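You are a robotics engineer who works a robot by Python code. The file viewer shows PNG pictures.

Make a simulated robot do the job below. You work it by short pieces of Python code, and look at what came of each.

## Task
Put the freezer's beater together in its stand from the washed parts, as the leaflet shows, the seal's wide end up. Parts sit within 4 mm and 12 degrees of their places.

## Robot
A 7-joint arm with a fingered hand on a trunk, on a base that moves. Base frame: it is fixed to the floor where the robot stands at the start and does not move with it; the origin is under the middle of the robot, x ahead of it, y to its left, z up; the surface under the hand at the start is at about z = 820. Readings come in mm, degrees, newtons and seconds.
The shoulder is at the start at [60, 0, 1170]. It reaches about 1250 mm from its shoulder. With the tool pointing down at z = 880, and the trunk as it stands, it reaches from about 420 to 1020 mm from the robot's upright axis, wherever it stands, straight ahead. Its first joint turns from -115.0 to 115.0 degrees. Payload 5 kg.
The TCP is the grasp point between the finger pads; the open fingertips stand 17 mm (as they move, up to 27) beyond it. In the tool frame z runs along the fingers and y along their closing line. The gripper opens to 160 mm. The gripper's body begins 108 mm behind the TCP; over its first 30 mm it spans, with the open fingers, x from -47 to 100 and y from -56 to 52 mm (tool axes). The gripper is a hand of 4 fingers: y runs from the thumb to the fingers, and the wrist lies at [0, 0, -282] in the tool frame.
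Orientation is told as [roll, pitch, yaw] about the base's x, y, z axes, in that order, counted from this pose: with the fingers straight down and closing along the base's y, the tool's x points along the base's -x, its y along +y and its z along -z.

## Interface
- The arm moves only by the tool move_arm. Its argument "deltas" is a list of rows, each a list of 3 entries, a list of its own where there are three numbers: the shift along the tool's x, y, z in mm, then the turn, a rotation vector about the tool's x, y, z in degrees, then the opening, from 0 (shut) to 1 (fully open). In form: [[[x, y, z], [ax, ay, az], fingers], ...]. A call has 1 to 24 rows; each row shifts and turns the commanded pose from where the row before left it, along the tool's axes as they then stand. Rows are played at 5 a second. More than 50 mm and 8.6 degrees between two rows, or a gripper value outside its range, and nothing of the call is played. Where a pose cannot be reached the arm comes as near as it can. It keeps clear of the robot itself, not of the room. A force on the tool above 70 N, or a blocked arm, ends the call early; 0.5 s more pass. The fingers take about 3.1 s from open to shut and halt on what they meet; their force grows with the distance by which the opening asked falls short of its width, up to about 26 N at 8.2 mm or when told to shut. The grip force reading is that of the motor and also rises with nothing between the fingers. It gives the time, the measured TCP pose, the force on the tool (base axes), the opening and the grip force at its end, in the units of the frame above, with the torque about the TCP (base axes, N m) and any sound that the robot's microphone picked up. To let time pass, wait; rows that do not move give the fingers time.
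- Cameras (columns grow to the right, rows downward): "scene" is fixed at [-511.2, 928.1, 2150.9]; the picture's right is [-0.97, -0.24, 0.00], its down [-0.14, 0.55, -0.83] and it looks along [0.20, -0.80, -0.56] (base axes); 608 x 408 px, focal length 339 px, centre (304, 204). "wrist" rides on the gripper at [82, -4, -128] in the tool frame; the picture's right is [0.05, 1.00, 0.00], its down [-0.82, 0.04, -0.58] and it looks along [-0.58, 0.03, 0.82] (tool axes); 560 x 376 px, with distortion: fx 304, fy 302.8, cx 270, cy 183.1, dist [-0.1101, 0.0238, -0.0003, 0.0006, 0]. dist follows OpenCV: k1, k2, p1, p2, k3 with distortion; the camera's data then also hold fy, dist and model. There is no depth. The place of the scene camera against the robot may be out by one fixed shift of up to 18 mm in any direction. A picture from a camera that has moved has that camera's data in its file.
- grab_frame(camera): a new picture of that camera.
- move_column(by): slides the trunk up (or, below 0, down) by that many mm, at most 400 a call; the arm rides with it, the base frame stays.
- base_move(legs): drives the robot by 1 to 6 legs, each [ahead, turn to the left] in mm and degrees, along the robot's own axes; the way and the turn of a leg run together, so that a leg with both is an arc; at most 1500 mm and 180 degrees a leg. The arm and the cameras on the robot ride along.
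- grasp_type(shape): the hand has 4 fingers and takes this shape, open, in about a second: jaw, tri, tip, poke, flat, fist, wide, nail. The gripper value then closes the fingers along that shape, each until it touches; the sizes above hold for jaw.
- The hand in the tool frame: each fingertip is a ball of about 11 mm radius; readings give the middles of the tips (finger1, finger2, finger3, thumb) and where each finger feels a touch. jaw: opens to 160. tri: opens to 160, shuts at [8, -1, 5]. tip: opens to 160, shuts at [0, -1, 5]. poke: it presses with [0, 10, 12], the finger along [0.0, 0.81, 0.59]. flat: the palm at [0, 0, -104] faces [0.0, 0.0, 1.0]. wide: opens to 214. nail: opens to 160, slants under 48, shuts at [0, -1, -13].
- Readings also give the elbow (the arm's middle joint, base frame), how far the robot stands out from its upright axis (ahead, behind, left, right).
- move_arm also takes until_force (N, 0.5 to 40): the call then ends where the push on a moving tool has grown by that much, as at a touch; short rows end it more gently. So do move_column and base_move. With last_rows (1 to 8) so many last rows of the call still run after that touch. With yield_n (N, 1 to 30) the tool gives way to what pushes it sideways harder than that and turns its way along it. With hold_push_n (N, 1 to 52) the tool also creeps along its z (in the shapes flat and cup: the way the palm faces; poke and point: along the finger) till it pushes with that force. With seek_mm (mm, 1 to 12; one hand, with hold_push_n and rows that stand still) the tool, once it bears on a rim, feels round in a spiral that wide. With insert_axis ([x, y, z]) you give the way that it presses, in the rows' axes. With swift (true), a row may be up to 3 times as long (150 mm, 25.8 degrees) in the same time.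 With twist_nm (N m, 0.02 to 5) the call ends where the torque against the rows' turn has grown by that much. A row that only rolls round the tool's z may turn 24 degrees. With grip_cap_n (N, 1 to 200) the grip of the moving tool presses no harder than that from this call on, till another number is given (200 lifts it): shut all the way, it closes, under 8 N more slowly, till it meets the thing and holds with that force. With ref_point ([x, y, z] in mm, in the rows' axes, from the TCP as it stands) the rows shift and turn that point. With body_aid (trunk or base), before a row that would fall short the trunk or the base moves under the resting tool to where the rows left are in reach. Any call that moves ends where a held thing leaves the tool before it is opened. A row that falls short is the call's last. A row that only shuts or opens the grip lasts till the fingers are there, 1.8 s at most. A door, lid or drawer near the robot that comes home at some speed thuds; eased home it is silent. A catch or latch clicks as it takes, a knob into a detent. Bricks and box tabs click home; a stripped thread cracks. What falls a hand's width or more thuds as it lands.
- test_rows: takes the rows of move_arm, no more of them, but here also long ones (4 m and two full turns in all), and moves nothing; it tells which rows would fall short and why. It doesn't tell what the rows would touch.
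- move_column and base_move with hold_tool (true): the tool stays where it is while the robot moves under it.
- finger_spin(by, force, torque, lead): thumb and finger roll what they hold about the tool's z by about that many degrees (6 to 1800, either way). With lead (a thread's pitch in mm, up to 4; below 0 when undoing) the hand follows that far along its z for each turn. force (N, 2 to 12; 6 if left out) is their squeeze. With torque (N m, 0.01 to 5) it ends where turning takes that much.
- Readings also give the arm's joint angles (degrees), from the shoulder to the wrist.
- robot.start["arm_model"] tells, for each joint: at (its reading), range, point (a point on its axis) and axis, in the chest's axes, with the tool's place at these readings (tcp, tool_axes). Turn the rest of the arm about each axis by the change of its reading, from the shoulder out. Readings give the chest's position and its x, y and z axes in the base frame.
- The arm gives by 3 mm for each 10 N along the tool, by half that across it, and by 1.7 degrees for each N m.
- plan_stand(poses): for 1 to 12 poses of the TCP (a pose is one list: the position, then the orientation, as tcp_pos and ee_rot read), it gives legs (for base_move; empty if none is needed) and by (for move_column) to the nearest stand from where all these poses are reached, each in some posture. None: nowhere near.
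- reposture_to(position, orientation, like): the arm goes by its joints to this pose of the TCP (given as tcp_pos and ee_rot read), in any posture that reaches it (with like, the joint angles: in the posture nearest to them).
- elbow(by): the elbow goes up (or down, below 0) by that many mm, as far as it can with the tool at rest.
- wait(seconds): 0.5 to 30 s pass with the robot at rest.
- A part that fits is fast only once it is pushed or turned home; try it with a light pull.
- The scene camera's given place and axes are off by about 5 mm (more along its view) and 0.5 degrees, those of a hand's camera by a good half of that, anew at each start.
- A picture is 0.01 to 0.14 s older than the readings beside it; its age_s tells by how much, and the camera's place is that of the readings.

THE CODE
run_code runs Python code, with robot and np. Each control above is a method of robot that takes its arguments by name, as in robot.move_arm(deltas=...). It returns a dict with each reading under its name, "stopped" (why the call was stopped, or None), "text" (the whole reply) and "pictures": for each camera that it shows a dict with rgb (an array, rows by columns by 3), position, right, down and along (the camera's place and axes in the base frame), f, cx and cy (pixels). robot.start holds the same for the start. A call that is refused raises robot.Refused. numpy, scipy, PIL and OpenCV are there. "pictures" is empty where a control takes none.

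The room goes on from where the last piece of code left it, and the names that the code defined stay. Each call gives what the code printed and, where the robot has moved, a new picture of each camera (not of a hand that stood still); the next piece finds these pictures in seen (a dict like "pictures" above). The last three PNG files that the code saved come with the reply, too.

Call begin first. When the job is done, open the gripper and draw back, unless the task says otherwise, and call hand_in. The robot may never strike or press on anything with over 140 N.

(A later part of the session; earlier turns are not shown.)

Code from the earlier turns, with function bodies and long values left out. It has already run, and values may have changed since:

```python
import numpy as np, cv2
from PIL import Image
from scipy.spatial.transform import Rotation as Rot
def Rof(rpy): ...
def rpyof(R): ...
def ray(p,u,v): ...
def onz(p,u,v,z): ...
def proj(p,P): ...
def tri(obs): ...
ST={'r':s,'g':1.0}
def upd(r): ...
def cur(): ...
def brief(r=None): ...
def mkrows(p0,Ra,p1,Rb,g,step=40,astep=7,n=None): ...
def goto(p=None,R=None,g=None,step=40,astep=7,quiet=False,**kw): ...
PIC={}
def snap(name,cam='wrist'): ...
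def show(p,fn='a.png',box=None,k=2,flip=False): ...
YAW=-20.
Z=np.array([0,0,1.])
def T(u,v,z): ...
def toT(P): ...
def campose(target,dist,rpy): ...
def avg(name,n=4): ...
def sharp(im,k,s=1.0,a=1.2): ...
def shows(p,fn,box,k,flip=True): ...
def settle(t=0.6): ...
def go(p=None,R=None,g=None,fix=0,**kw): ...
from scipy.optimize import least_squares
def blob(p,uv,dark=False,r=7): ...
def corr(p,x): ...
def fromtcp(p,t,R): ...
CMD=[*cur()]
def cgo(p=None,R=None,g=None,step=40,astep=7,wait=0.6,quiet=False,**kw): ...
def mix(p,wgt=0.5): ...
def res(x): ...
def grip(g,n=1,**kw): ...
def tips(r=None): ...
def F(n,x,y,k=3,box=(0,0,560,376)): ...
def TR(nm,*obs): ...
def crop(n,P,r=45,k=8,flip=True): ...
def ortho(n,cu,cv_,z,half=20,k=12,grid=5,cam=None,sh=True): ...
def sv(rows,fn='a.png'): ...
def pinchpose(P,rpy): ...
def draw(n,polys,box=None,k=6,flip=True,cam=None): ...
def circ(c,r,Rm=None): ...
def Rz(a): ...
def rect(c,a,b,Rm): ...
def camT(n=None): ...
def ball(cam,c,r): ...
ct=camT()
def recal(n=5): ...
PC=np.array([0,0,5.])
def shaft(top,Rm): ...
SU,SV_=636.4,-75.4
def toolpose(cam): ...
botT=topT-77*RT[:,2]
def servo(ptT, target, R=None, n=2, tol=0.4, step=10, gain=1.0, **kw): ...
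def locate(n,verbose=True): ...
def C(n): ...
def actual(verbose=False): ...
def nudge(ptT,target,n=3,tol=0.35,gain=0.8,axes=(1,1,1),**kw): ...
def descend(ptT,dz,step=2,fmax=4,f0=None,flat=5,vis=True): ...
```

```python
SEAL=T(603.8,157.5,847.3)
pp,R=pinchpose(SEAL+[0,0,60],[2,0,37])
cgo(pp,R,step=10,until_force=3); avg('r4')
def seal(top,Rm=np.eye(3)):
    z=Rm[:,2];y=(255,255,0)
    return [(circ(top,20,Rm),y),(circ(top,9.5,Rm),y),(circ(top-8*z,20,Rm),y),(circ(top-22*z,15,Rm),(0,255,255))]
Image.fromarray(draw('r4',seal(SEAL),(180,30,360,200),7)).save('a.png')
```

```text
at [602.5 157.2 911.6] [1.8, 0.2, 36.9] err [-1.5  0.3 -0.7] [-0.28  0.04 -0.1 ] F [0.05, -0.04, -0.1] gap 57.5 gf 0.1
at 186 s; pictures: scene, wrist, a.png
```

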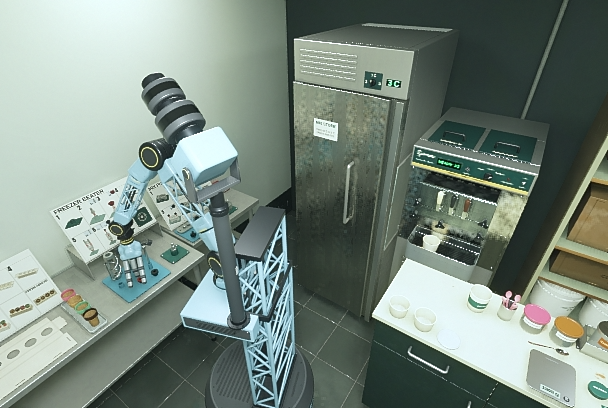

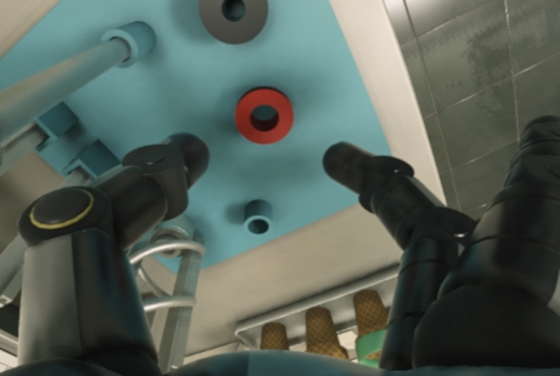

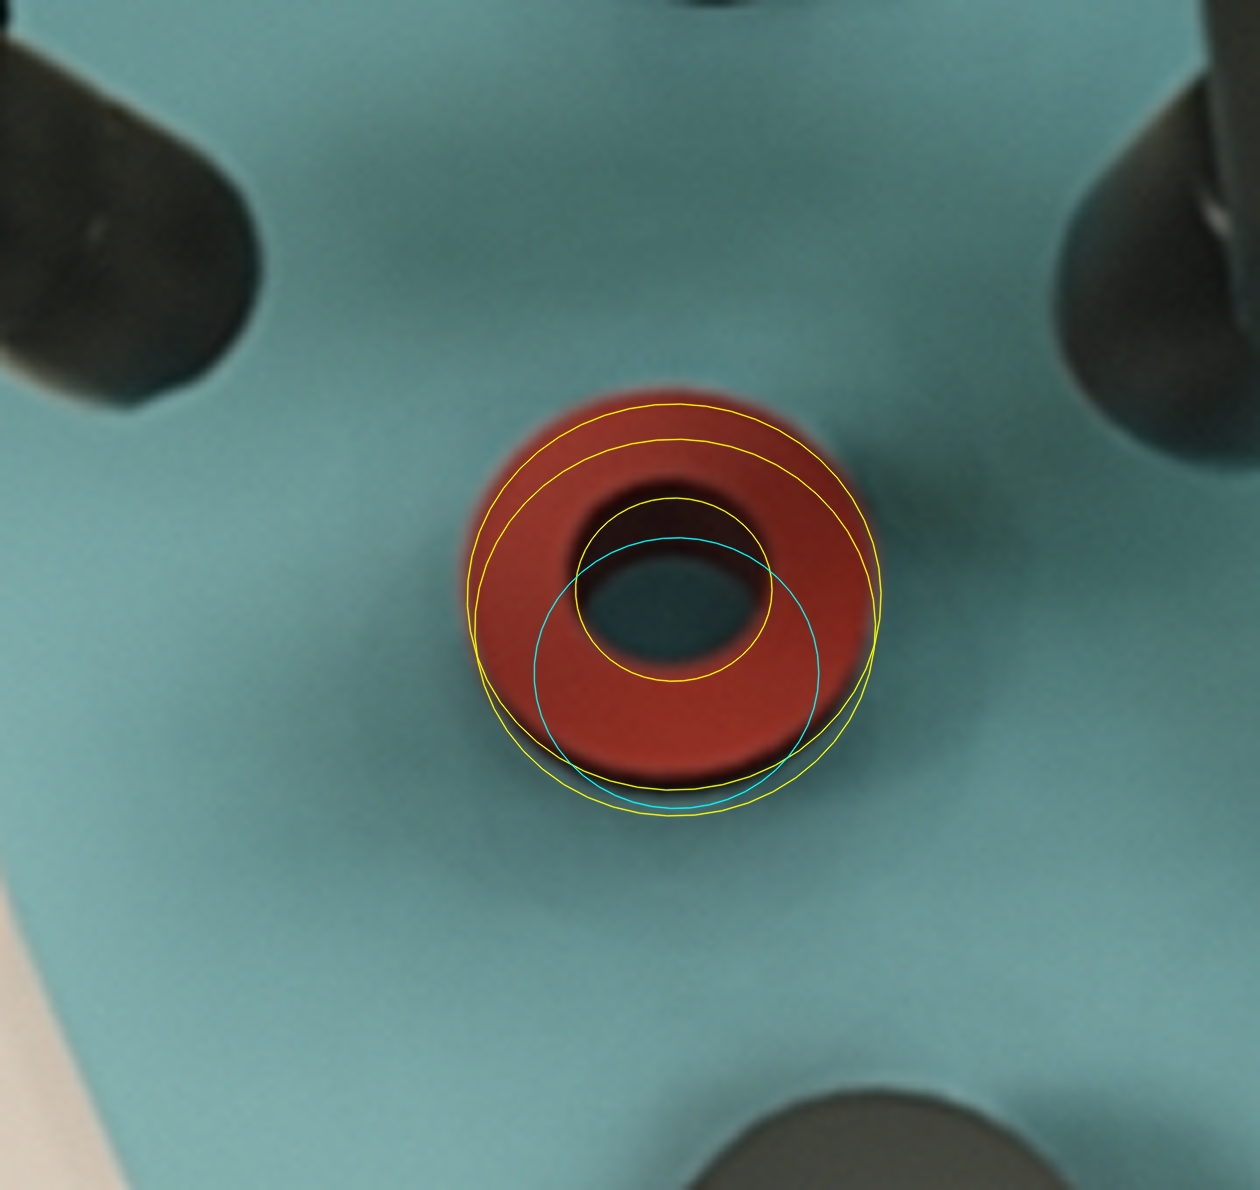

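```python
from scipy import ndimage as ni
def edgepts(img,q,rng=3.0,sign=0,chan=None):
    # q: ordered model points; returns edge points along the normals
    t=np.gradient(q,axis=0);nrm=np.c_[t[:,1],-t[:,0]];nrm/=np.linalg.norm(nrm,axis=1)[:,None]
    ss=np.arange(-rng,rng+.01,0.1);pts=q[:,None,:]+ss[None,:,None]*nrm[:,None,:]
    f=ni.gaussian_filter(img.astype(float),(0.5,0.5,0))
    pr=np.stack([ni.map_coordinates(f[...,c],[pts[...,1],pts[...,0]],order=3,mode='nearest') for c in range(3)],-1)
    g=np.linalg.norm(np.gradient(pr,axis=1),axis=-1)*10
    k=g.argmax(1);ok=(k>1)&(k<len(ss)-2)
    return q+ss[k][:,None]*nrm,nrm,g.max(1)*ok
def fitcurves(views,model,x0,prior=None,iters=(3,2,1.5),thr=6,sel=None,verbose=True):
    # views: [(img,cam)], model(x,i)-> list of 3D curves
    x=np.array(x0,float)
    for rng in iters:
        D=[]
        for i,(img,cam) in enumerate(views):
            for j,P in enumerate(model(x,i)):
                q=proj(cam,P);e,nr,w=edgepts(img,q,rng)
                ok=(w>thr)&(q[:,0]>4)&(q[:,0]<555)&(q[:,1]>4)&(q[:,1]<371)
                D.append((i,j,e,nr,ok))
        def f(y):
            out=[];Ms=[model(y,i) for i in range(len(views))]
            for i,j,e,nr,ok in D: out.append((((proj(views[i][1],Ms[i][j])-e)*nr).sum(1))[ok])
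            if prior is not None: out.append((y-x0)/np.array(prior))
            return np.concatenate(out)
        so=least_squares(f,x,loss='soft_l1',f_scale=0.3);x=so.x
    if verbose: print('fit',x.round(2),'n',len(so.fun),'med',np.median(np.abs(so.fun)).round(2))
    return x
def VW(*ns): return [(PIC[n]['rgb'],C(n)) for n in ns]
ring=lambda x,i:[circ(T(*x[:3]),x[3]),circ(T(*x[:3]),x[4])]
x=fitcurves(VW('r1','r2','r3','r4','v1','v2'),ring,[604,158,847.3,20,9.5])
for n in ('r1','r2','r3','r4','v1','v2'):
    print(n,end=' ');fitcurves(VW(n),lambda y,i:[circ(T(y[0],y[1],x[2]),y[2]),circ(T(y[0],y[1],x[2]),y[3])],[x[0],x[1],x[3],x[4]])
xb=fitcurves(VW('r1','r2','v1','v2'),ring,[583.5,90.2,855,18.5,6.2])
```

```text
fit [604.32 157.82 846.71  20.3    9.54] n 431 med 0.43
r1 fit [602.2  156.61  20.2    9.57] n 98 med 0.2
r2 fit [604.25 157.32  19.98   9.66] n 96 med 0.14
r3 fit [604.17 158.11  19.97   9.61] n 95 med 0.16
r4 fit [604.35 159.37  20.09   9.81] n 97 med 0.2
v1 fit [605.35 157.47  19.78   9.49] n 95 med 0.09
v2 fit [606.92 157.38  20.04   9.7 ] n 95 med 0.18
fit [585.76  89.82 853.01  19.06   6.16] n 263 med 0.2
at 186 s; pictures: none, as the robot has not moved
```

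```python
def track(model,x0,ptT,dz,n=3,tol=0.4,gain=0.85,name='_t',iters=(4,2.5,1.5),**kw):
    # model(x) has x=(u,v,...); brings tool point ptT to (u,v,z=dz)
    x=np.array(x0,float)
    for i in range(n+1):
        avg(name,1);x=fitcurves(VW(name),model,x,verbose=False,iters=iters);t,Ra=toolpose(C(name))
        e=np.array([x[0],x[1],dz])-toT(t+Ra@ptT)
        print('  part',x.round(2),'left',e.round(2),'F',ST['r'].get('mean force'))
        if (np.abs(e[:2]).max()<tol and abs(e[2])<0.8) or i==n: break
        r=cgo(CMD[0]+T(*e)*(gain if np.linalg.norm(e)<4 else 1),quiet=True,step=6,**kw)
        if r['stopped']: break
    return x
mS=lambda y,i:[circ(T(y[0],y[1],847),20),circ(T(y[0],y[1],847),9.6)]
x=track(mS,[604.3,158.5],PC,870,n=1,until_force=3)
x=track(mS,x,PC,843.3,n=3,until_force=3)
Image.fromarray(draw('_t',seal(T(x[0],x[1],847)),(180,70,360,220),7)).save('a.png')
```

```text
part [604.28 159.23] left [  2.27   2.5  -36.97] F [0.05, -0.04, -0.1]
  part [604.4  158.77] left [-0.54 -1.34  0.96] F [0.19, 0.12, -0.36]
  part [604.39 158.77] left [ -0.55  -1.34 -25.74] F [0.19, 0.12, -0.36]
  part [603.77 158.57] left [ 0.14  0.75 -1.33] F [0.3, 0.46, -0.09]
  part [602.95 158.3 ] left [ 0.25 -0.79  0.01] F [-0.32, 0.32, 0.16]
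  part [602.98 158.3 ] left [ 0.27 -0.74  0.01] F [0.07, 0.14, 0.29]
at 193 s; pictures: scene, wrist, a.png
```

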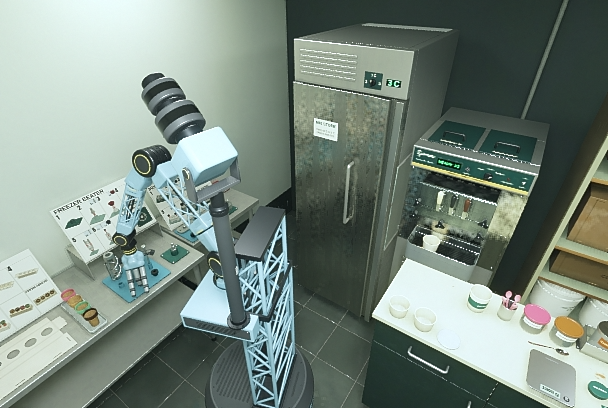

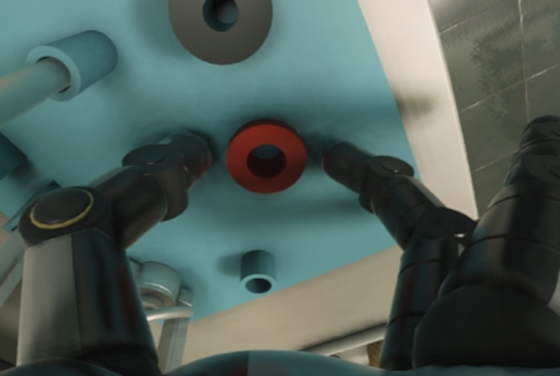

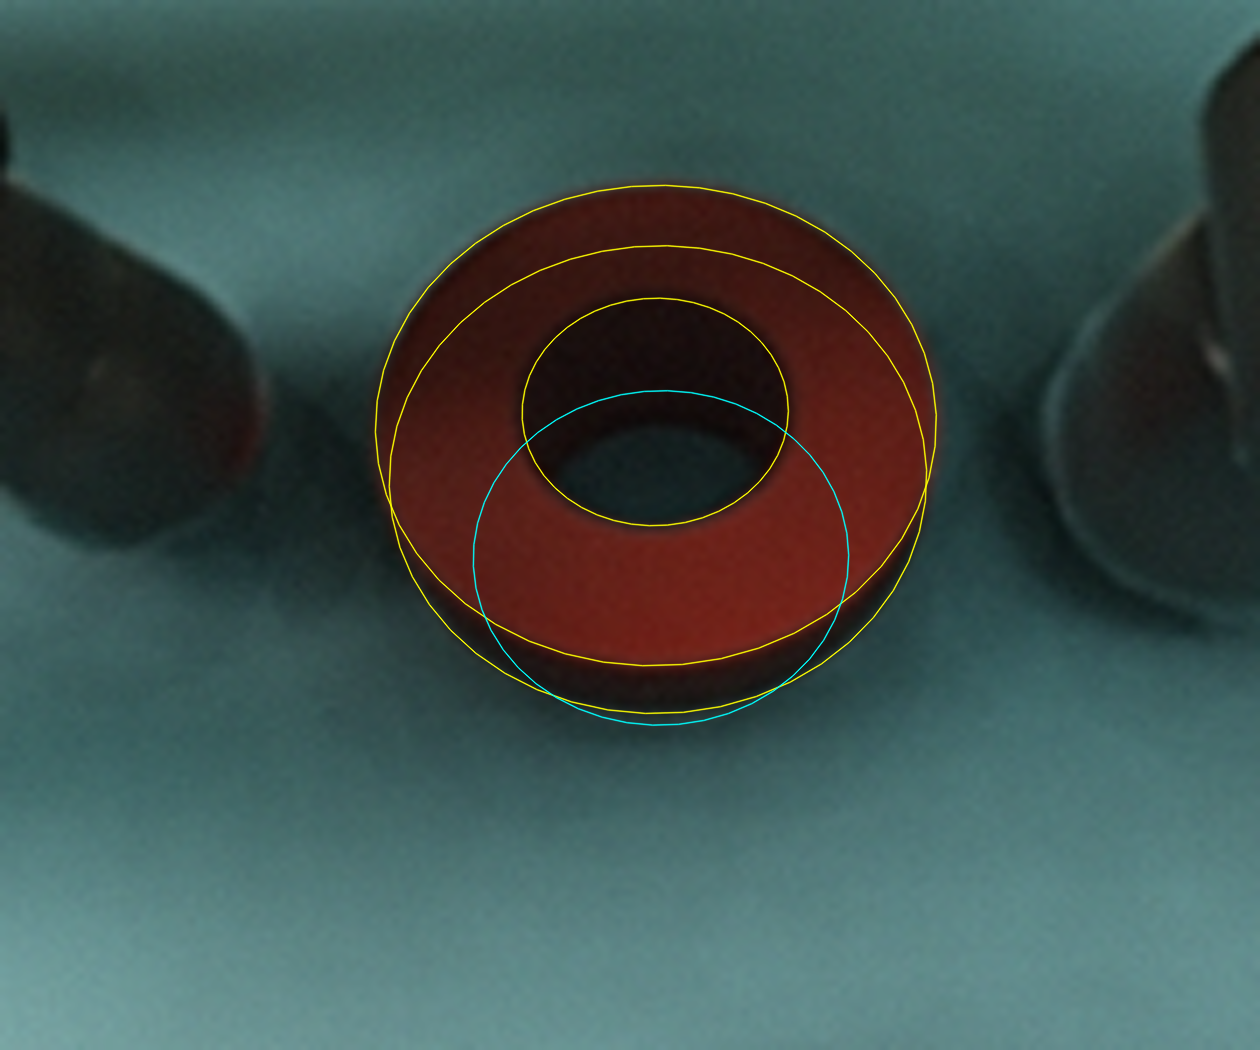

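```python
def touch(): print('gap',ST['r']['finger_gap'],'gf',ST['r']['grip_force'],'touch',ST['r'].get('touch'),'F',ST['r'].get('mean force',ST['r']['contact_force']))
x=track(mS,x,PC,843.3,n=1,until_force=3)
grip(0.28,2); grip(0.17,5,grip_cap_n=14); settle(); touch(); tips(); avg('r5')
cgo(CMD[0]+[0,0,30],step=5); touch(); avg('r6')
def pose5(y): return np.array(y[:3]),Rot.from_euler('xy',y[3:5],degrees=True).as_matrix()@np.diag([1,-1,-1.])
def mST(y,i):
    c,Rm=pose5(y);return [circ(c,20,Rm),circ(c,9.6,Rm)]
for n in('r5','r6'): y=fitcurves([(PIC[n]['rgb'],ct)],mST,[0,0,1.3,-2,0])
print('vertical in tool',CMD[1].T@Z, pose5(y)[1][:,2])
Image.fromarray(draw('r6',seal(*pose5(y)),(180,70,360,220),7,cam=ct)).save('a.png')
```

```text
part [602.96 158.26] left [ 0.26 -0.78  0.01] F [0.07, 0.14, 0.29]
  part [603.57 158.9 ] left [-0.31  0.07 -0.05] F [0.02, -0.07, 0.65]
gap 35.1 gf 14.3 touch [None, [-0.4, 18.6, 5.6], None, [1.4, -20.2, 4.0]] F [-0.09, 0.14, -0.04]
gap 35.1 gf 14.3 [[29.8, 96.2, 3.5], [0.9, 26.8, 5.9], [-30.2, 94.2, 5.1], [-0.3, -29.8, 3.9]] [('touch', [None, [-0.4, 18.6, 5.6], None, [1.4, -20.2, 4.0]])]
at [603.7 158.1 877. ] [1.8, 0.2, 36.9] err [-2.2  1.1 -1.5] [-0.28  0.04 -0.1 ] F [0.27, -0.21, -0.05] gap 35.1 gf 13.9
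gap 35.1 gf 13.9 touch [None, [-1.6, 19.0, 5.7], None, [1.0, -19.4, 3.6]] F [0.27, -0.21, -0.05]
fit [ 1.03 -0.68 -0.69  1.72  0.46] n 91 med 0.22
fit [ 1.33 -0.63 -1.09  2.13  0.61] n 88 med 0.45
vertical in tool [ 0.          0.0348995  -0.99939083] [-0.01062094  0.03711592 -0.99925452]
at 200 s; pictures: scene, wrist, a.png
```

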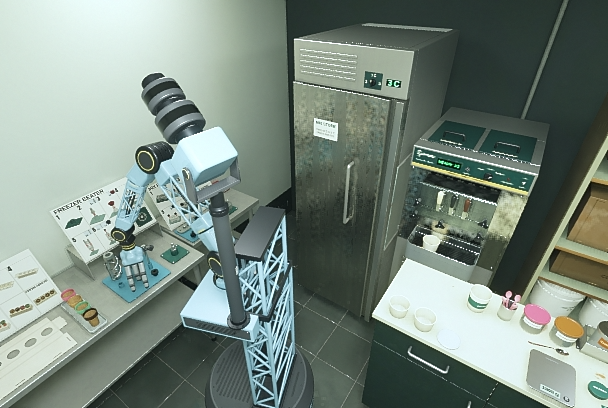

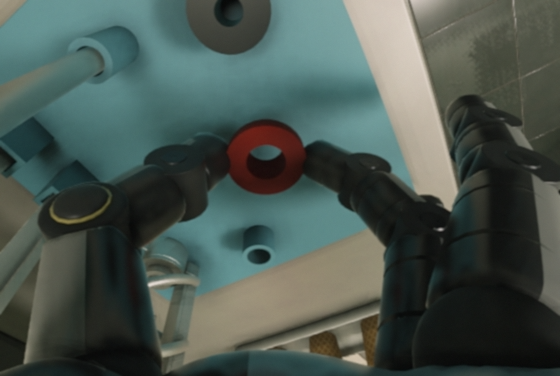

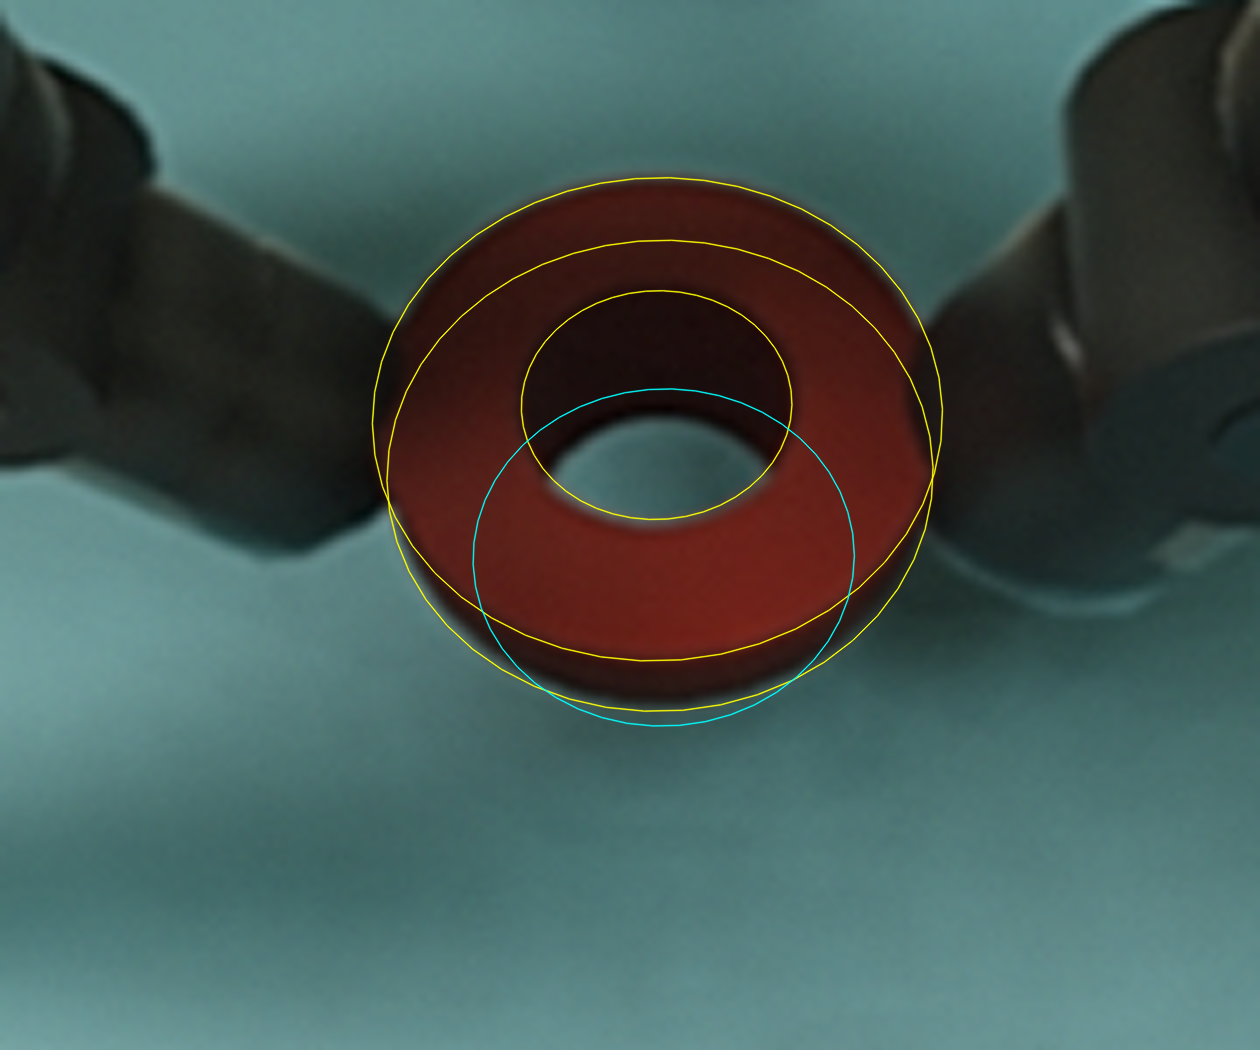

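```python
y=fitcurves([(PIC['r5']['rgb'],ct)],lambda y,i:mST([y[0],y[1],0.6,2,0],i),[0,-0.6])
topT=np.array([y[0],y[1],0.6]); upT=CMD[1].T@Z; botT=topT-22*upT
cgo(CMD[0]*[1,1,0]+[0,0,1040],step=15)
cgo(T(SU,SV_,1040),[2,0,YAW-90],astep=6); touch()
cgo(T(SU,SV_,950),step=15); 
nudge(botT,T(SU,SV_,912),n=4)
avg('i4');locate('i4');t,R=toolpose(C('i4'))
Image.fromarray(draw('i4',seal(t+R@topT)+shaft(T(SU,SV_,906.8),Rz(YAW))[:4],(195,70,345,220),7)).save('a.png')
```

```text
fit [ 0.32 -0.66] n 92 med 0.2
at [ 603.8  156.  1042.7] [1.8, 0.1, 36.9] err [-2.9 -0.9  2.7] [-0.22 -0.04 -0.1 ] F [0.21, -0.19, -0.17] gap 35.1 gf 14.1
at [ 634.5  -76.2 1040.9] [2.2, 0.2, -110.0] err [-2.  -0.1  0.9] [ 0.12 -0.26 -0.  ] F [-0.37, 0.05, -0.23] gap 35.1 gf 14.0
gap 35.1 gf 14.0 touch [None, [-0.3, 18.9, 6.3], None, [0.3, -20.4, 3.5]] F [-0.37, 0.05, -0.23]
at [635.9 -75.1 949. ] [2.1, 0.2, -110.0] err [-0.3  0.4 -1. ] [ 0.15 -0.16 -0.  ] F [0.58, -0.18, -0.39] gap 35.1 gf 14.3
  pt [634.5  -74.58 927.32] left [  1.9   -0.82 -15.32] cmd pt [635.8 -75.1 927.4] rpy [   2.11    0.18 -109.99] F [0.58, -0.18, -0.39]
  pt [636.64 -75.52 914.7 ] left [-0.24  0.12 -2.7 ] cmd pt [637.3 -75.7 915.1] rpy [   2.07    0.22 -110.  ] F [-0.22, 0.41, -0.2]
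  pt [635.95 -74.49 912.82] left [ 0.45 -0.91 -0.82] cmd pt [637.1 -75.6 913. ] rpy [   2.17    0.13 -109.96] F [0.5, -0.1, -0.11]
  pt [635.94 -75.99 912.85] left [ 0.46  0.59 -0.85] cmd pt [637.4 -76.4 912.3] rpy [   2.07    0.16 -109.99] F [-0.15, 0.23, -0.1]
  pt [636.32 -74.75 910.68] left [ 0.08 -0.65  1.32] cmd pt [637.8 -75.9 911.6] rpy [   2.13    0.19 -109.94] F [0.28, 0.2, -0.42]
screws [0, 3] [ 0.49 -0.01 -0.48  0.03  0.07 -0.  ] 0.12
at 217 s; pictures: scene, wrist, a.png
```

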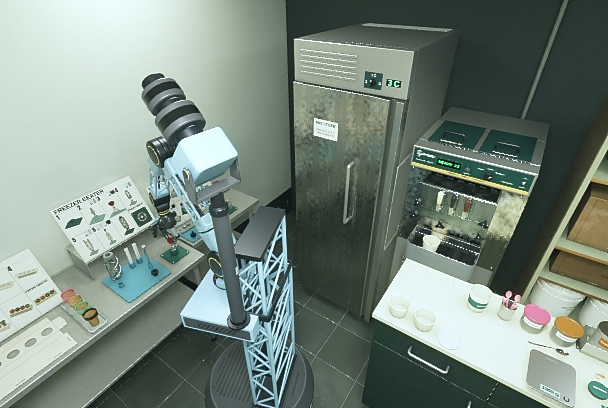

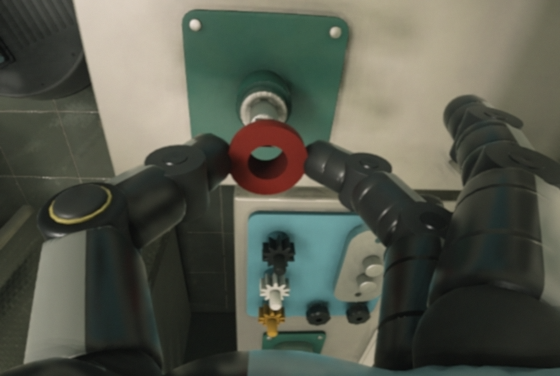

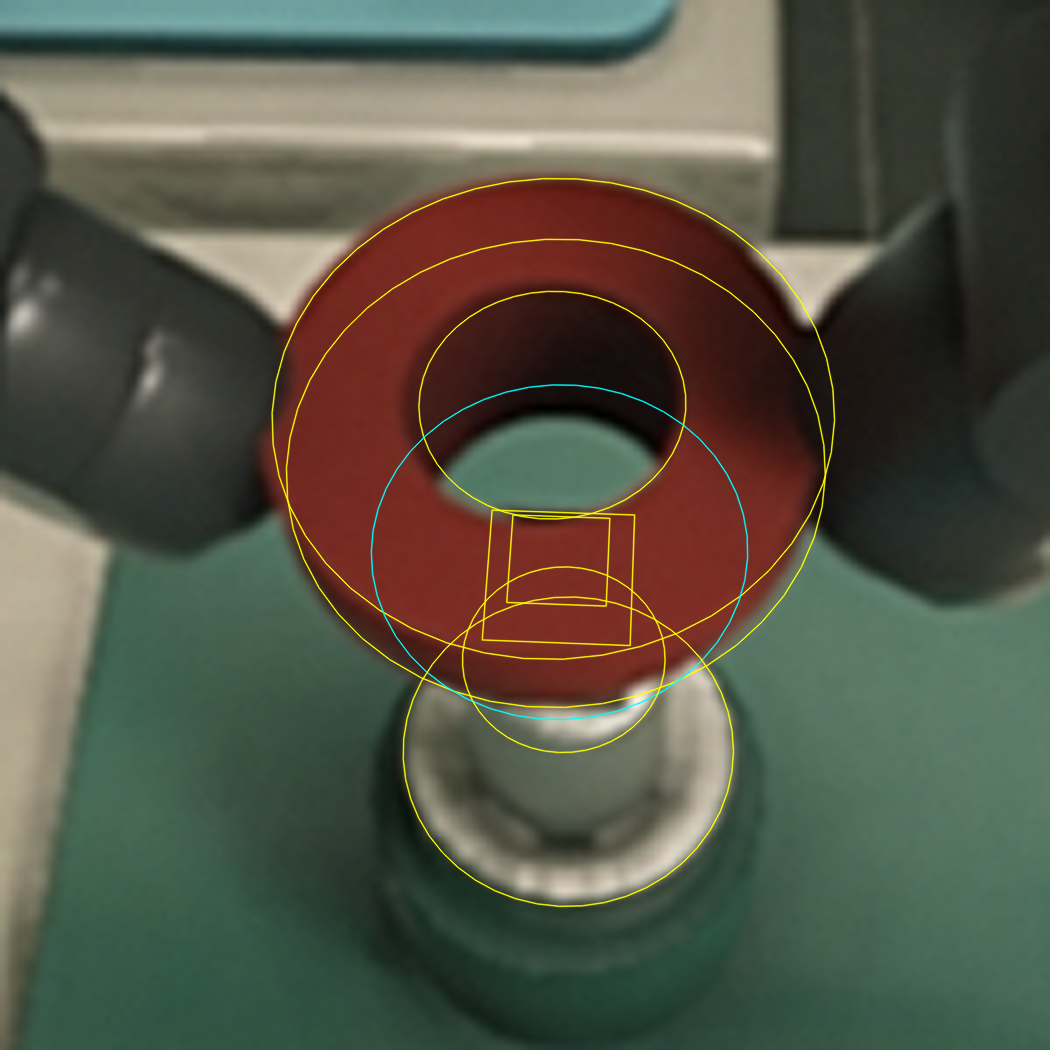

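```python
y=fitcurves([(PIC['i4']['rgb'],ct)],lambda y,i:mST([y[0],y[1],0.6,2,0],i),[0,0])
topT=np.array([y[0],y[1],0.6]); botT=topT-22*upT
nudge(botT,T(SU,SV_,910),n=1,gain=0.5)
ok=descend(botT,15,3,f0=[0,0,-0.2],fmax=3)
if ok:
    nudge(botT,T(SU,SV_,894),n=1,gain=0.5,axes=(1,1,0))
    ok=descend(botT,30,2.5,f0=[0,0,-0.2],fmax=3)
avg('i5'); shows(PIC['i5'],'a.png',(195,70,345,220),7)
```

```text
fit [0.11 0.1 ] n 82 med 0.46
  pt [637.07 -74.96 910.71] left [-0.67 -0.44 -0.71] cmd pt [638.6 -76.1 911.7] rpy [   2.13    0.19 -109.94] F [0.28, 0.2, -0.42]
  pt [636.66 -75.34 910.83] left [-0.26 -0.06 -0.83] cmd pt [638.2 -76.3 911.3] rpy [   2.12    0.23 -109.97] F [-0.37, 0.54, -0.09]
  3.0 pt [636.4 -75.7 908.3] dF [ 0.3  0.3 -0. ] T [-0.06, -0.02, 0.0] gap 35.2 []
  6.0 pt [636.6 -75.6 906.1] dF [-0.4  0.5  0. ] T [-0.01, 0.0, 0.05] gap 35.2 []
  9.0 pt [636.9 -75.7 902. ] dF [ 0.   0.2 -0. ] T [0.02, 0.01, 0.01] gap 35.2 []
  12.0 pt [636.  -76.4 898.7] dF [-0.   0.2 -0.1] T [0.02, -0.02, -0.01] gap 35.2 []
  15.0 pt [637.  -75.9 896.2] dF [0.2 0.2 0.1] T [0.01, 0.0, 0.01] gap 35.2 []
  pt [637.03 -75.93 896.23] left [-0.63  0.53 -0.  ] cmd pt [638.2 -76.3 896.3] rpy [   2.01    0.21 -109.95] F [0.28, 0.09, -0.09]
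  pt [636.99 -75.92 896.27] left [-0.59  0.52 -0.  ] cmd pt [637.9 -76.1 896.3] rpy [   2.01    0.21 -109.96] F [-0.28, 0.11, -0.45]
  2.5 pt [635.9 -75.7 893.5] dF [0.5 0.5 0. ] T [0.01, -0.04, 0.01] gap 35.3 []
  5.0 pt [636.7 -76.6 891.2] dF [-0.2 -0.1 -0.2] T [0.0, -0.01, 0.03] gap 35.3 []
  7.5 pt [636.6 -75.4 888.8] dF [0.5 0.  0. ] T [-0.01, -0.04, -0.02] gap 35.3 []
  10.0 pt [636.6 -75.5 886.9] dF [-0.2 -0.3 -0.3] T [0.01, 0.01, -0.02] gap 35.3 []
  12.5 pt [636.9 -75.4 884.4] dF [-0.1 -0.2  0.2] T [-0.02, 0.0, -0.02] gap 35.3 []
  15.0 pt [636.1 -75.3 882.1] dF [ 0.4 -0.2  0.5] T [-0.01, -0.01, 0.02] gap 35.3 []
  17.5 pt [635.9 -75.6 880.1] dF [ 0.1 -0.   0.2] T [0.02, 0.01, 0.0] gap 35.3 []
  20.0 pt [636.2 -75.8 877.1] dF [ 0.2  0.3 -0.2] T [0.02, 0.01, 0.0] gap 35.3 []
  22.5 pt [636.4 -75.9 875.7] dF [ 0.5  0.2 -0. ] T [-0.02, 0.02, -0.02] gap 35.3 []
  25.0 pt [636.  -76.3 872.2] dF [0.  0.3 0.3] T [-0.02, 0.0, -0.01] gap 35.3 []
  27.5 pt [636.2 -76.4 870.6] dF [0.2 0.1 0.3] T [0.01, -0.02, -0.01] gap 35.3 []
  30.0 pt [636.5 -76.4 867.5] dF [-0.1 -0.2  0.6] T [-0.01, 0.02, -0.01] gap 35.3 []
at 239 s; pictures: scene, wrist, a.png
```

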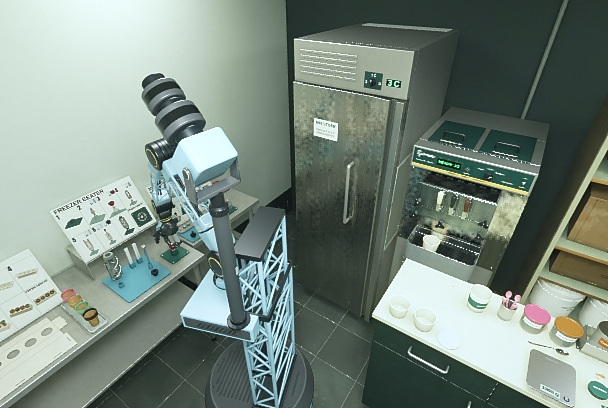

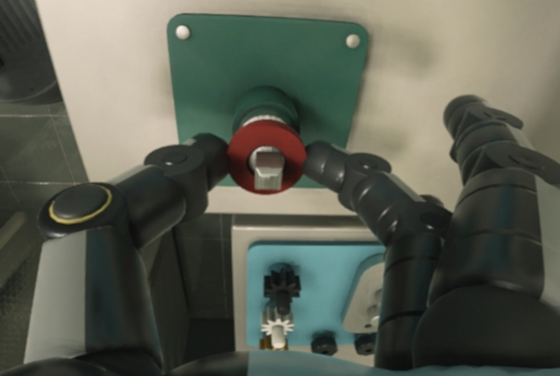

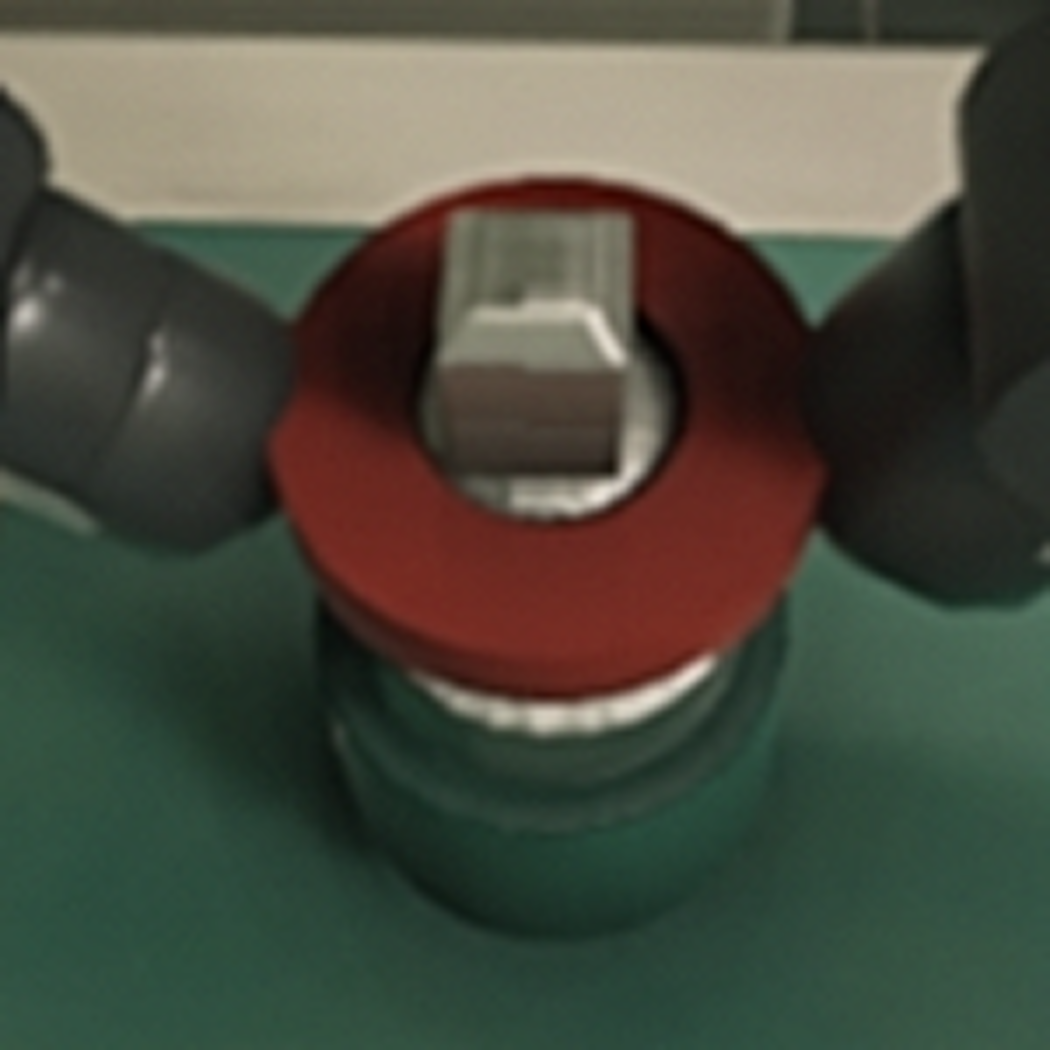

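```python
descend(botT,6,1,f0=[0,0,-0.2],fmax=6)
cgo(CMD[0]+[0,0,1.5],quiet=True)
grip(0.28,3); grip(0.4,2)
cgo(CMD[0]+[0,0,70],step=10); avg('a4'); locate('a4')
cgo(T(SU,SV_,1045),g=1)
cgo(T(720,200,1045),[0,10,YAW-90]); avg('f1')
cgo(T(740,214,1045),[0,10,YAW],astep=6); avg('f2')
cgo(T(680,214,1030),[0,0,YAW]); avg('f3')
x=fitcurves(VW('a4'),lambda y,i:[circ(T(SU,SV_,y[0]),20)],[888])
L=[crop(n,T(735,214.5,950),80,4)[0] for n in('f1','f2','f3')];sv([L])
```

```text
1.0 pt [636.6 -76.4 866.3] dF [ 0.1  0.2 -0.1] T [0.0, -0.01, 0.02] gap 35.3 []
  2.0 pt [636.6 -76.4 866.2] dF [-0.   0.   0.2] T [-0.03, 0.0, -0.02] gap 35.3 []
  3.0 pt [636.7 -76.4 865.4] dF [-0.2 -0.2  0.1] T [0.05, -0.01, -0.03] gap 35.3 []
  4.0 pt [636.3 -75.6 864.5] dF [ 0.3 -0.4  1.5] T [-0.05, -0.02, -0.04] gap 35.3 []
  5.0 pt [636.1 -76.2 863.9] dF [ 0.9 -0.1  3.1] T [0.04, 0.0, -0.02] gap 35.4 []
  6.0 pt [636.2 -76.2 863.6] dF [ 0.2 -0.2  5.3] T [0.01, 0.01, 0.01] gap 35.4 []
at [636.3 -77.3 955.8] [2.1, 0.2, -110.0] err [-1.8 -0.6  1.4] [ 0.15 -0.16 -0.  ] F [-0.25, 0.15, 0.34] gap 64.0 gf 0.1
screws [0, 1, 2, 3] [ 0.18 -0.84  0.02  0.12  0.02 -0.02] 0.23
at [ 633.7  -74.5 1044.4] [2.1, 0.1, -110.0] err [-2.2  1.8 -0.6] [ 0.06 -0.13 -0.  ] F [0.43, 0.2, -0.05] gap 159.1 gf 0.0
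at [ 717.4  203.1 1044.4] [0.2, 10.2, -110.1] err [-1.4  3.8 -0.6] [ 0.12 -0.25 -0.14] F [-0.22, 0.2, -0.13] gap 159.4 gf 0.0
at [ 738.9  213.9 1045.3] [0.0, 10.0, -19.9] err [-1.1  0.3  0.3] [-0.  -0.   0.1] F [0.14, 0.02, 0.06] gap 159.4 gf 0.0
at [ 677.9  214.9 1032.5] [-0.1, -0.1, -20.1] err [-1.7  1.6  2.5] [-0.13 -0.06 -0.1 ] F [0.11, 0.01, -0.26] gap 159.4 gf 0.1
fit [887.12] n 40 med 0.21
at 262 s; pictures: scene, wrist, a.png
```

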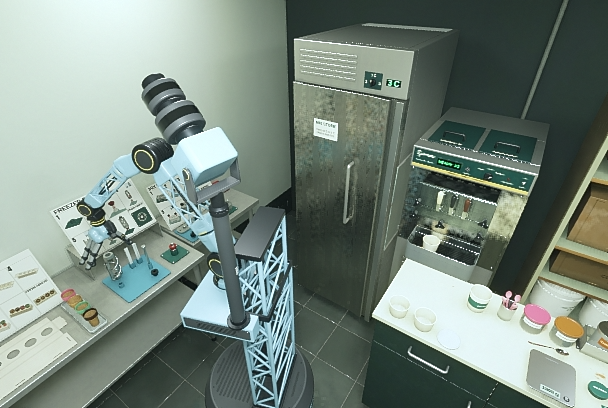

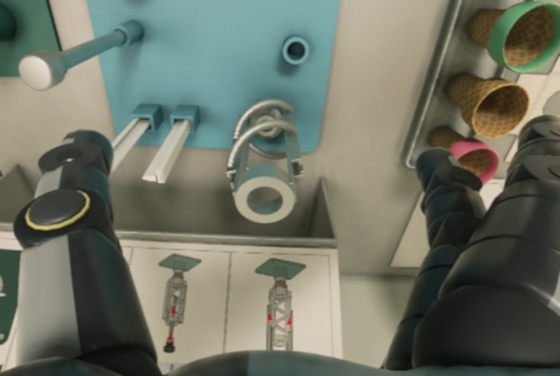

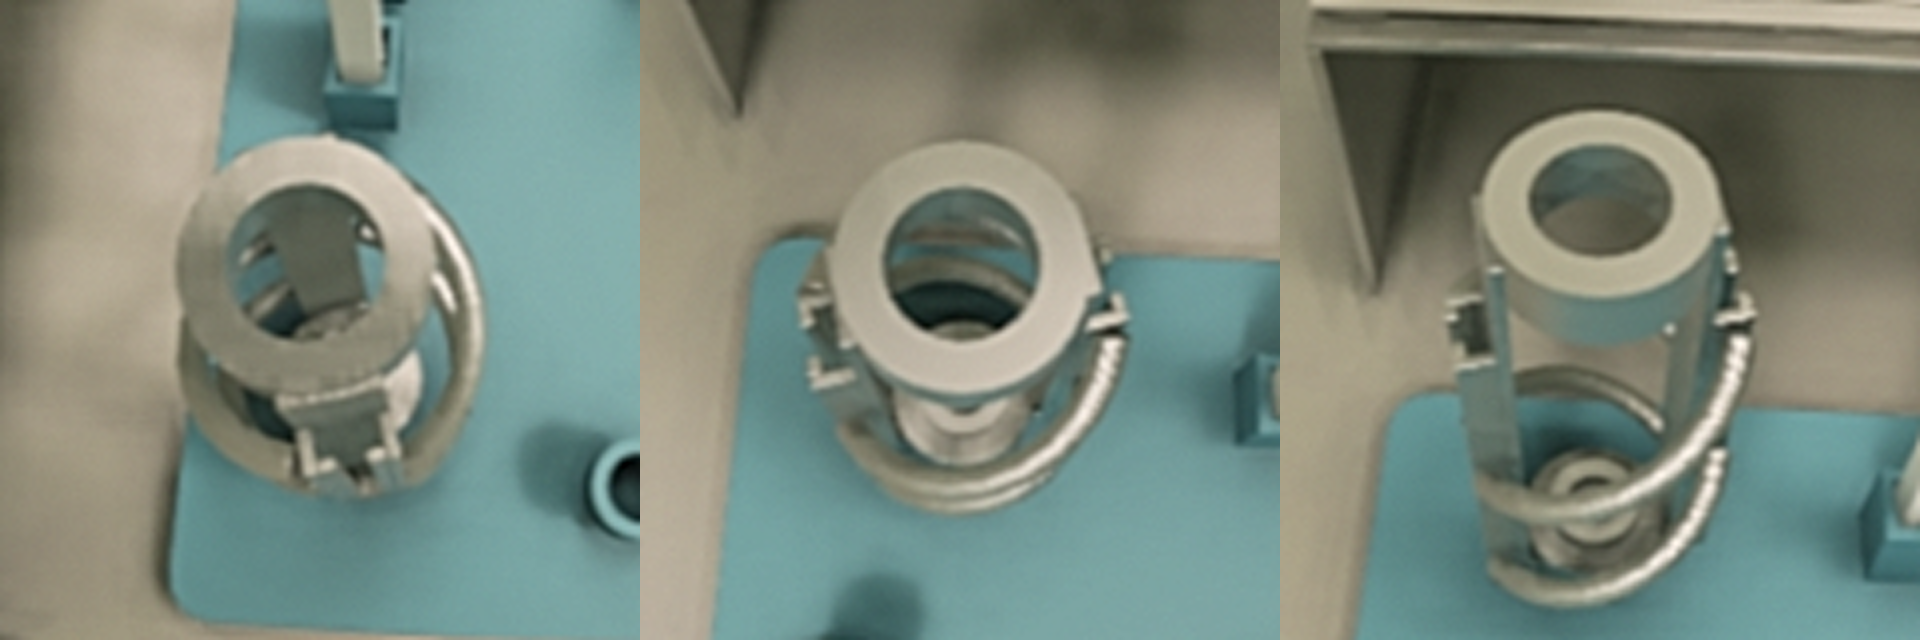

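```python
xf=fitcurves(VW('f1','f2','f3','v1','v2','sh3'),ring,[735,214.5,989,21,12.5])
for n in ('f1','f2','f3'):
    print(n,end=' ');fitcurves(VW(n),lambda y,i:[circ(T(y[0],y[1],xf[2]),y[2]),circ(T(y[0],y[1],xf[2]),y[3])],[xf[0],xf[1],xf[3],xf[4]])
sv([[ortho(n,xf[0],xf[1],z,35,8) for n in('f1','f2','f3')] for z in(xf[2],955)])
```

```text
fit [735.09 214.61 989.98  21.49  13.02] n 501 med 0.32
f1 fit [734.23 212.79  21.51  13.07] n 85 med 0.19
f2 fit [735.62 214.    21.36  12.98] n 96 med 0.1
f3 fit [734.69 214.58  21.5   13.02] n 95 med 0.09
at 262 s; pictures: a.png
```

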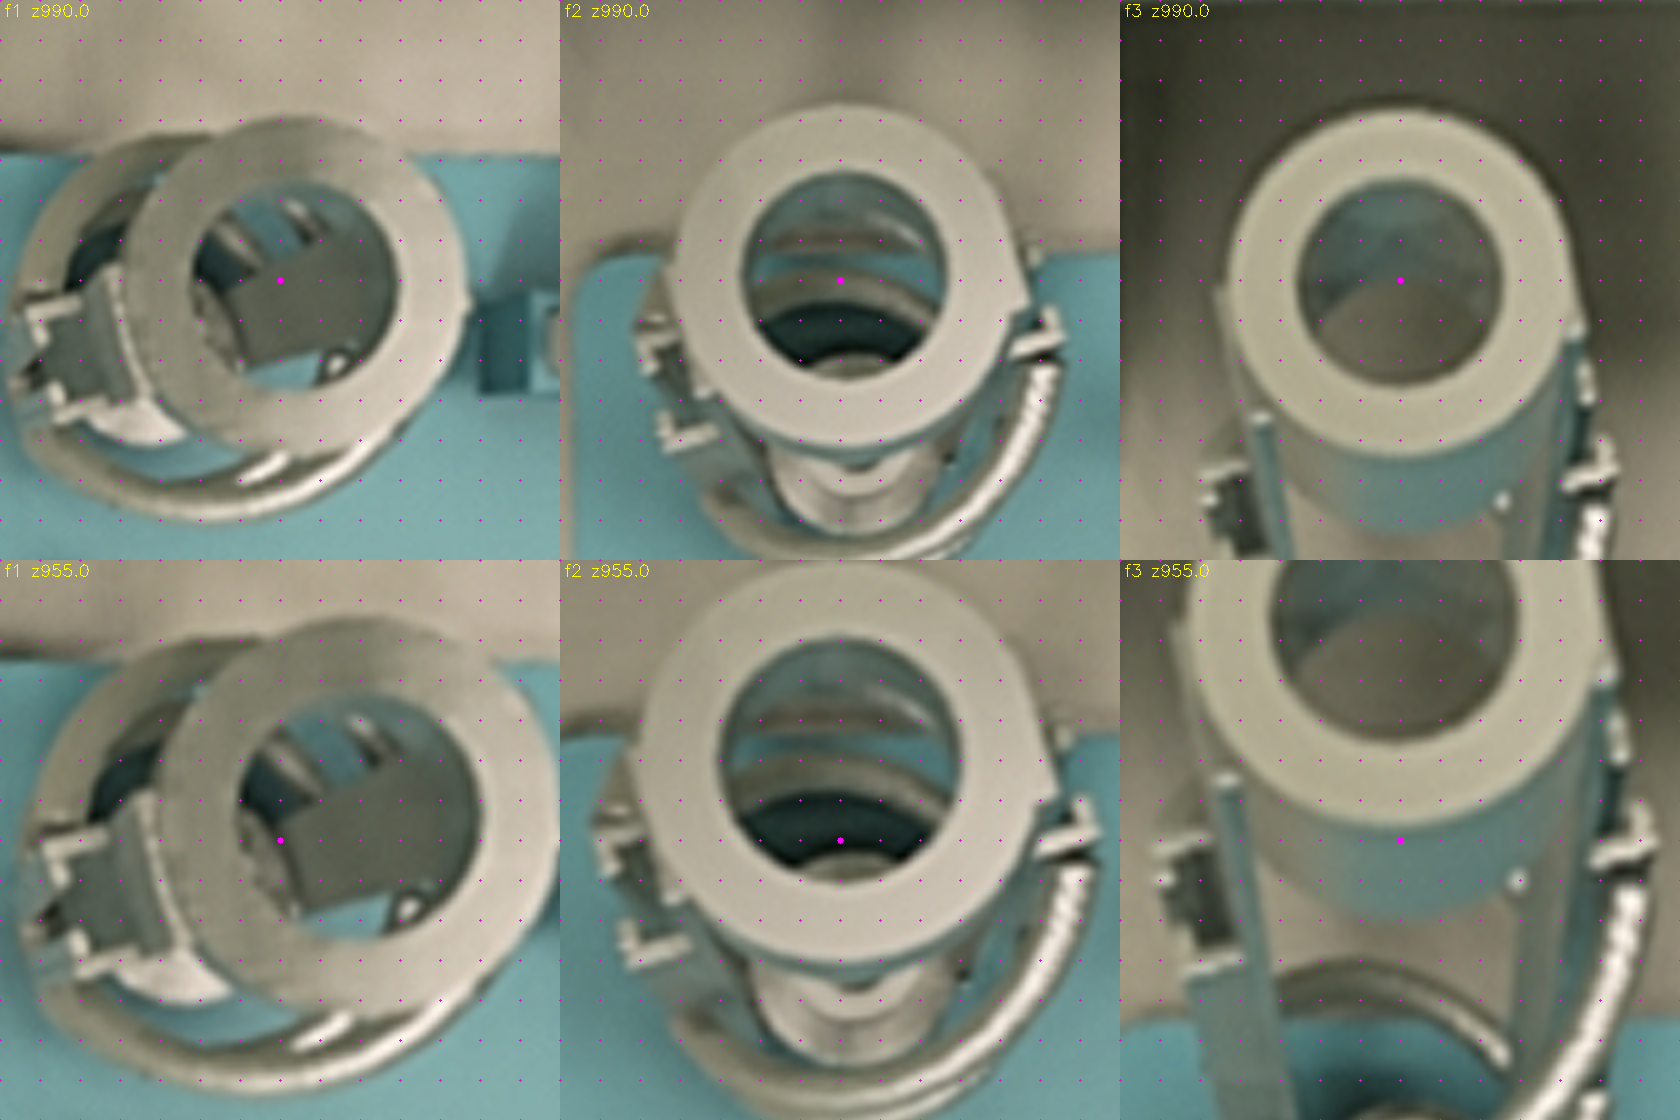

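```python
FY=15.2
cgo(T(735,214.5,1040),[2,0,YAW+FY],g=0.4)
mF=lambda y,i:[circ(T(y[0],y[1],990),21.5),circ(T(y[0],y[1],990),13)]
x=track(mF,[735,214.5],PC,1005,n=1,until_force=2)
x=track(mF,x,PC,981,n=4,until_force=2,gain=0.7)
def frame(top,Rm):
    z=Rm[:,2];y=(255,255,0);c=(0,255,255);L=[(circ(top,21.5,Rm),y),(circ(top,13,Rm),y),(circ(top-16*z,21.5,Rm),y),(circ(top-163*z,18,Rm),c),(circ(top-133*z,11,Rm),c),(circ(top-133*z,6,Rm),c)]
    for s_ in(1,-1):
        L.append((rect(top-35*z+s_*26.2*Rm[:,1],17,7.5,Rm),y)); L.append((rect(top-2*z+s_*21*Rm[:,1],17,3,Rm),y))
    return L
Image.fromarray(draw('_t',frame(T(x[0],x[1],990),Rz(YAW+FY)),(180,40,360,220),7)).save('a.png')
```

```text
at [ 732.7  216.8 1041. ] [1.9, -0.2, -4.8] err [-1.4  2.9  1. ] [-0.12 -0.19 -0.  ] F [0.05, -0.02, 0.02] gap 76.3 gf 0.1
  part [734.6  213.63] left [  2.18  -2.84 -30.77] F [0.05, -0.02, 0.02]
  part [734.72 214.45] left [-0.15  0.59 -0.48] F [-0.04, 0.2, -0.2]
  part [734.73 214.43] left [ -0.14   0.57 -24.48] F [-0.04, 0.2, -0.2]
  part [735.11 213.17] left [-1.03  1.35  0.4 ] F [0.13, 0.1, -0.28]
  part [734.36 214.6 ] left [-0.67 -0.05  0.69] F [0.31, 0.09, 0.06]
  part [734.35 214.54] left [-0.69 -0.07  0.69] F [-0.1, -0.1, 0.18]
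  part [734.36 213.22] left [ 0.41 -0.48  0.12] F [0.18, 0.12, 0.05]
at 271 s; pictures: scene, wrist, a.png
```

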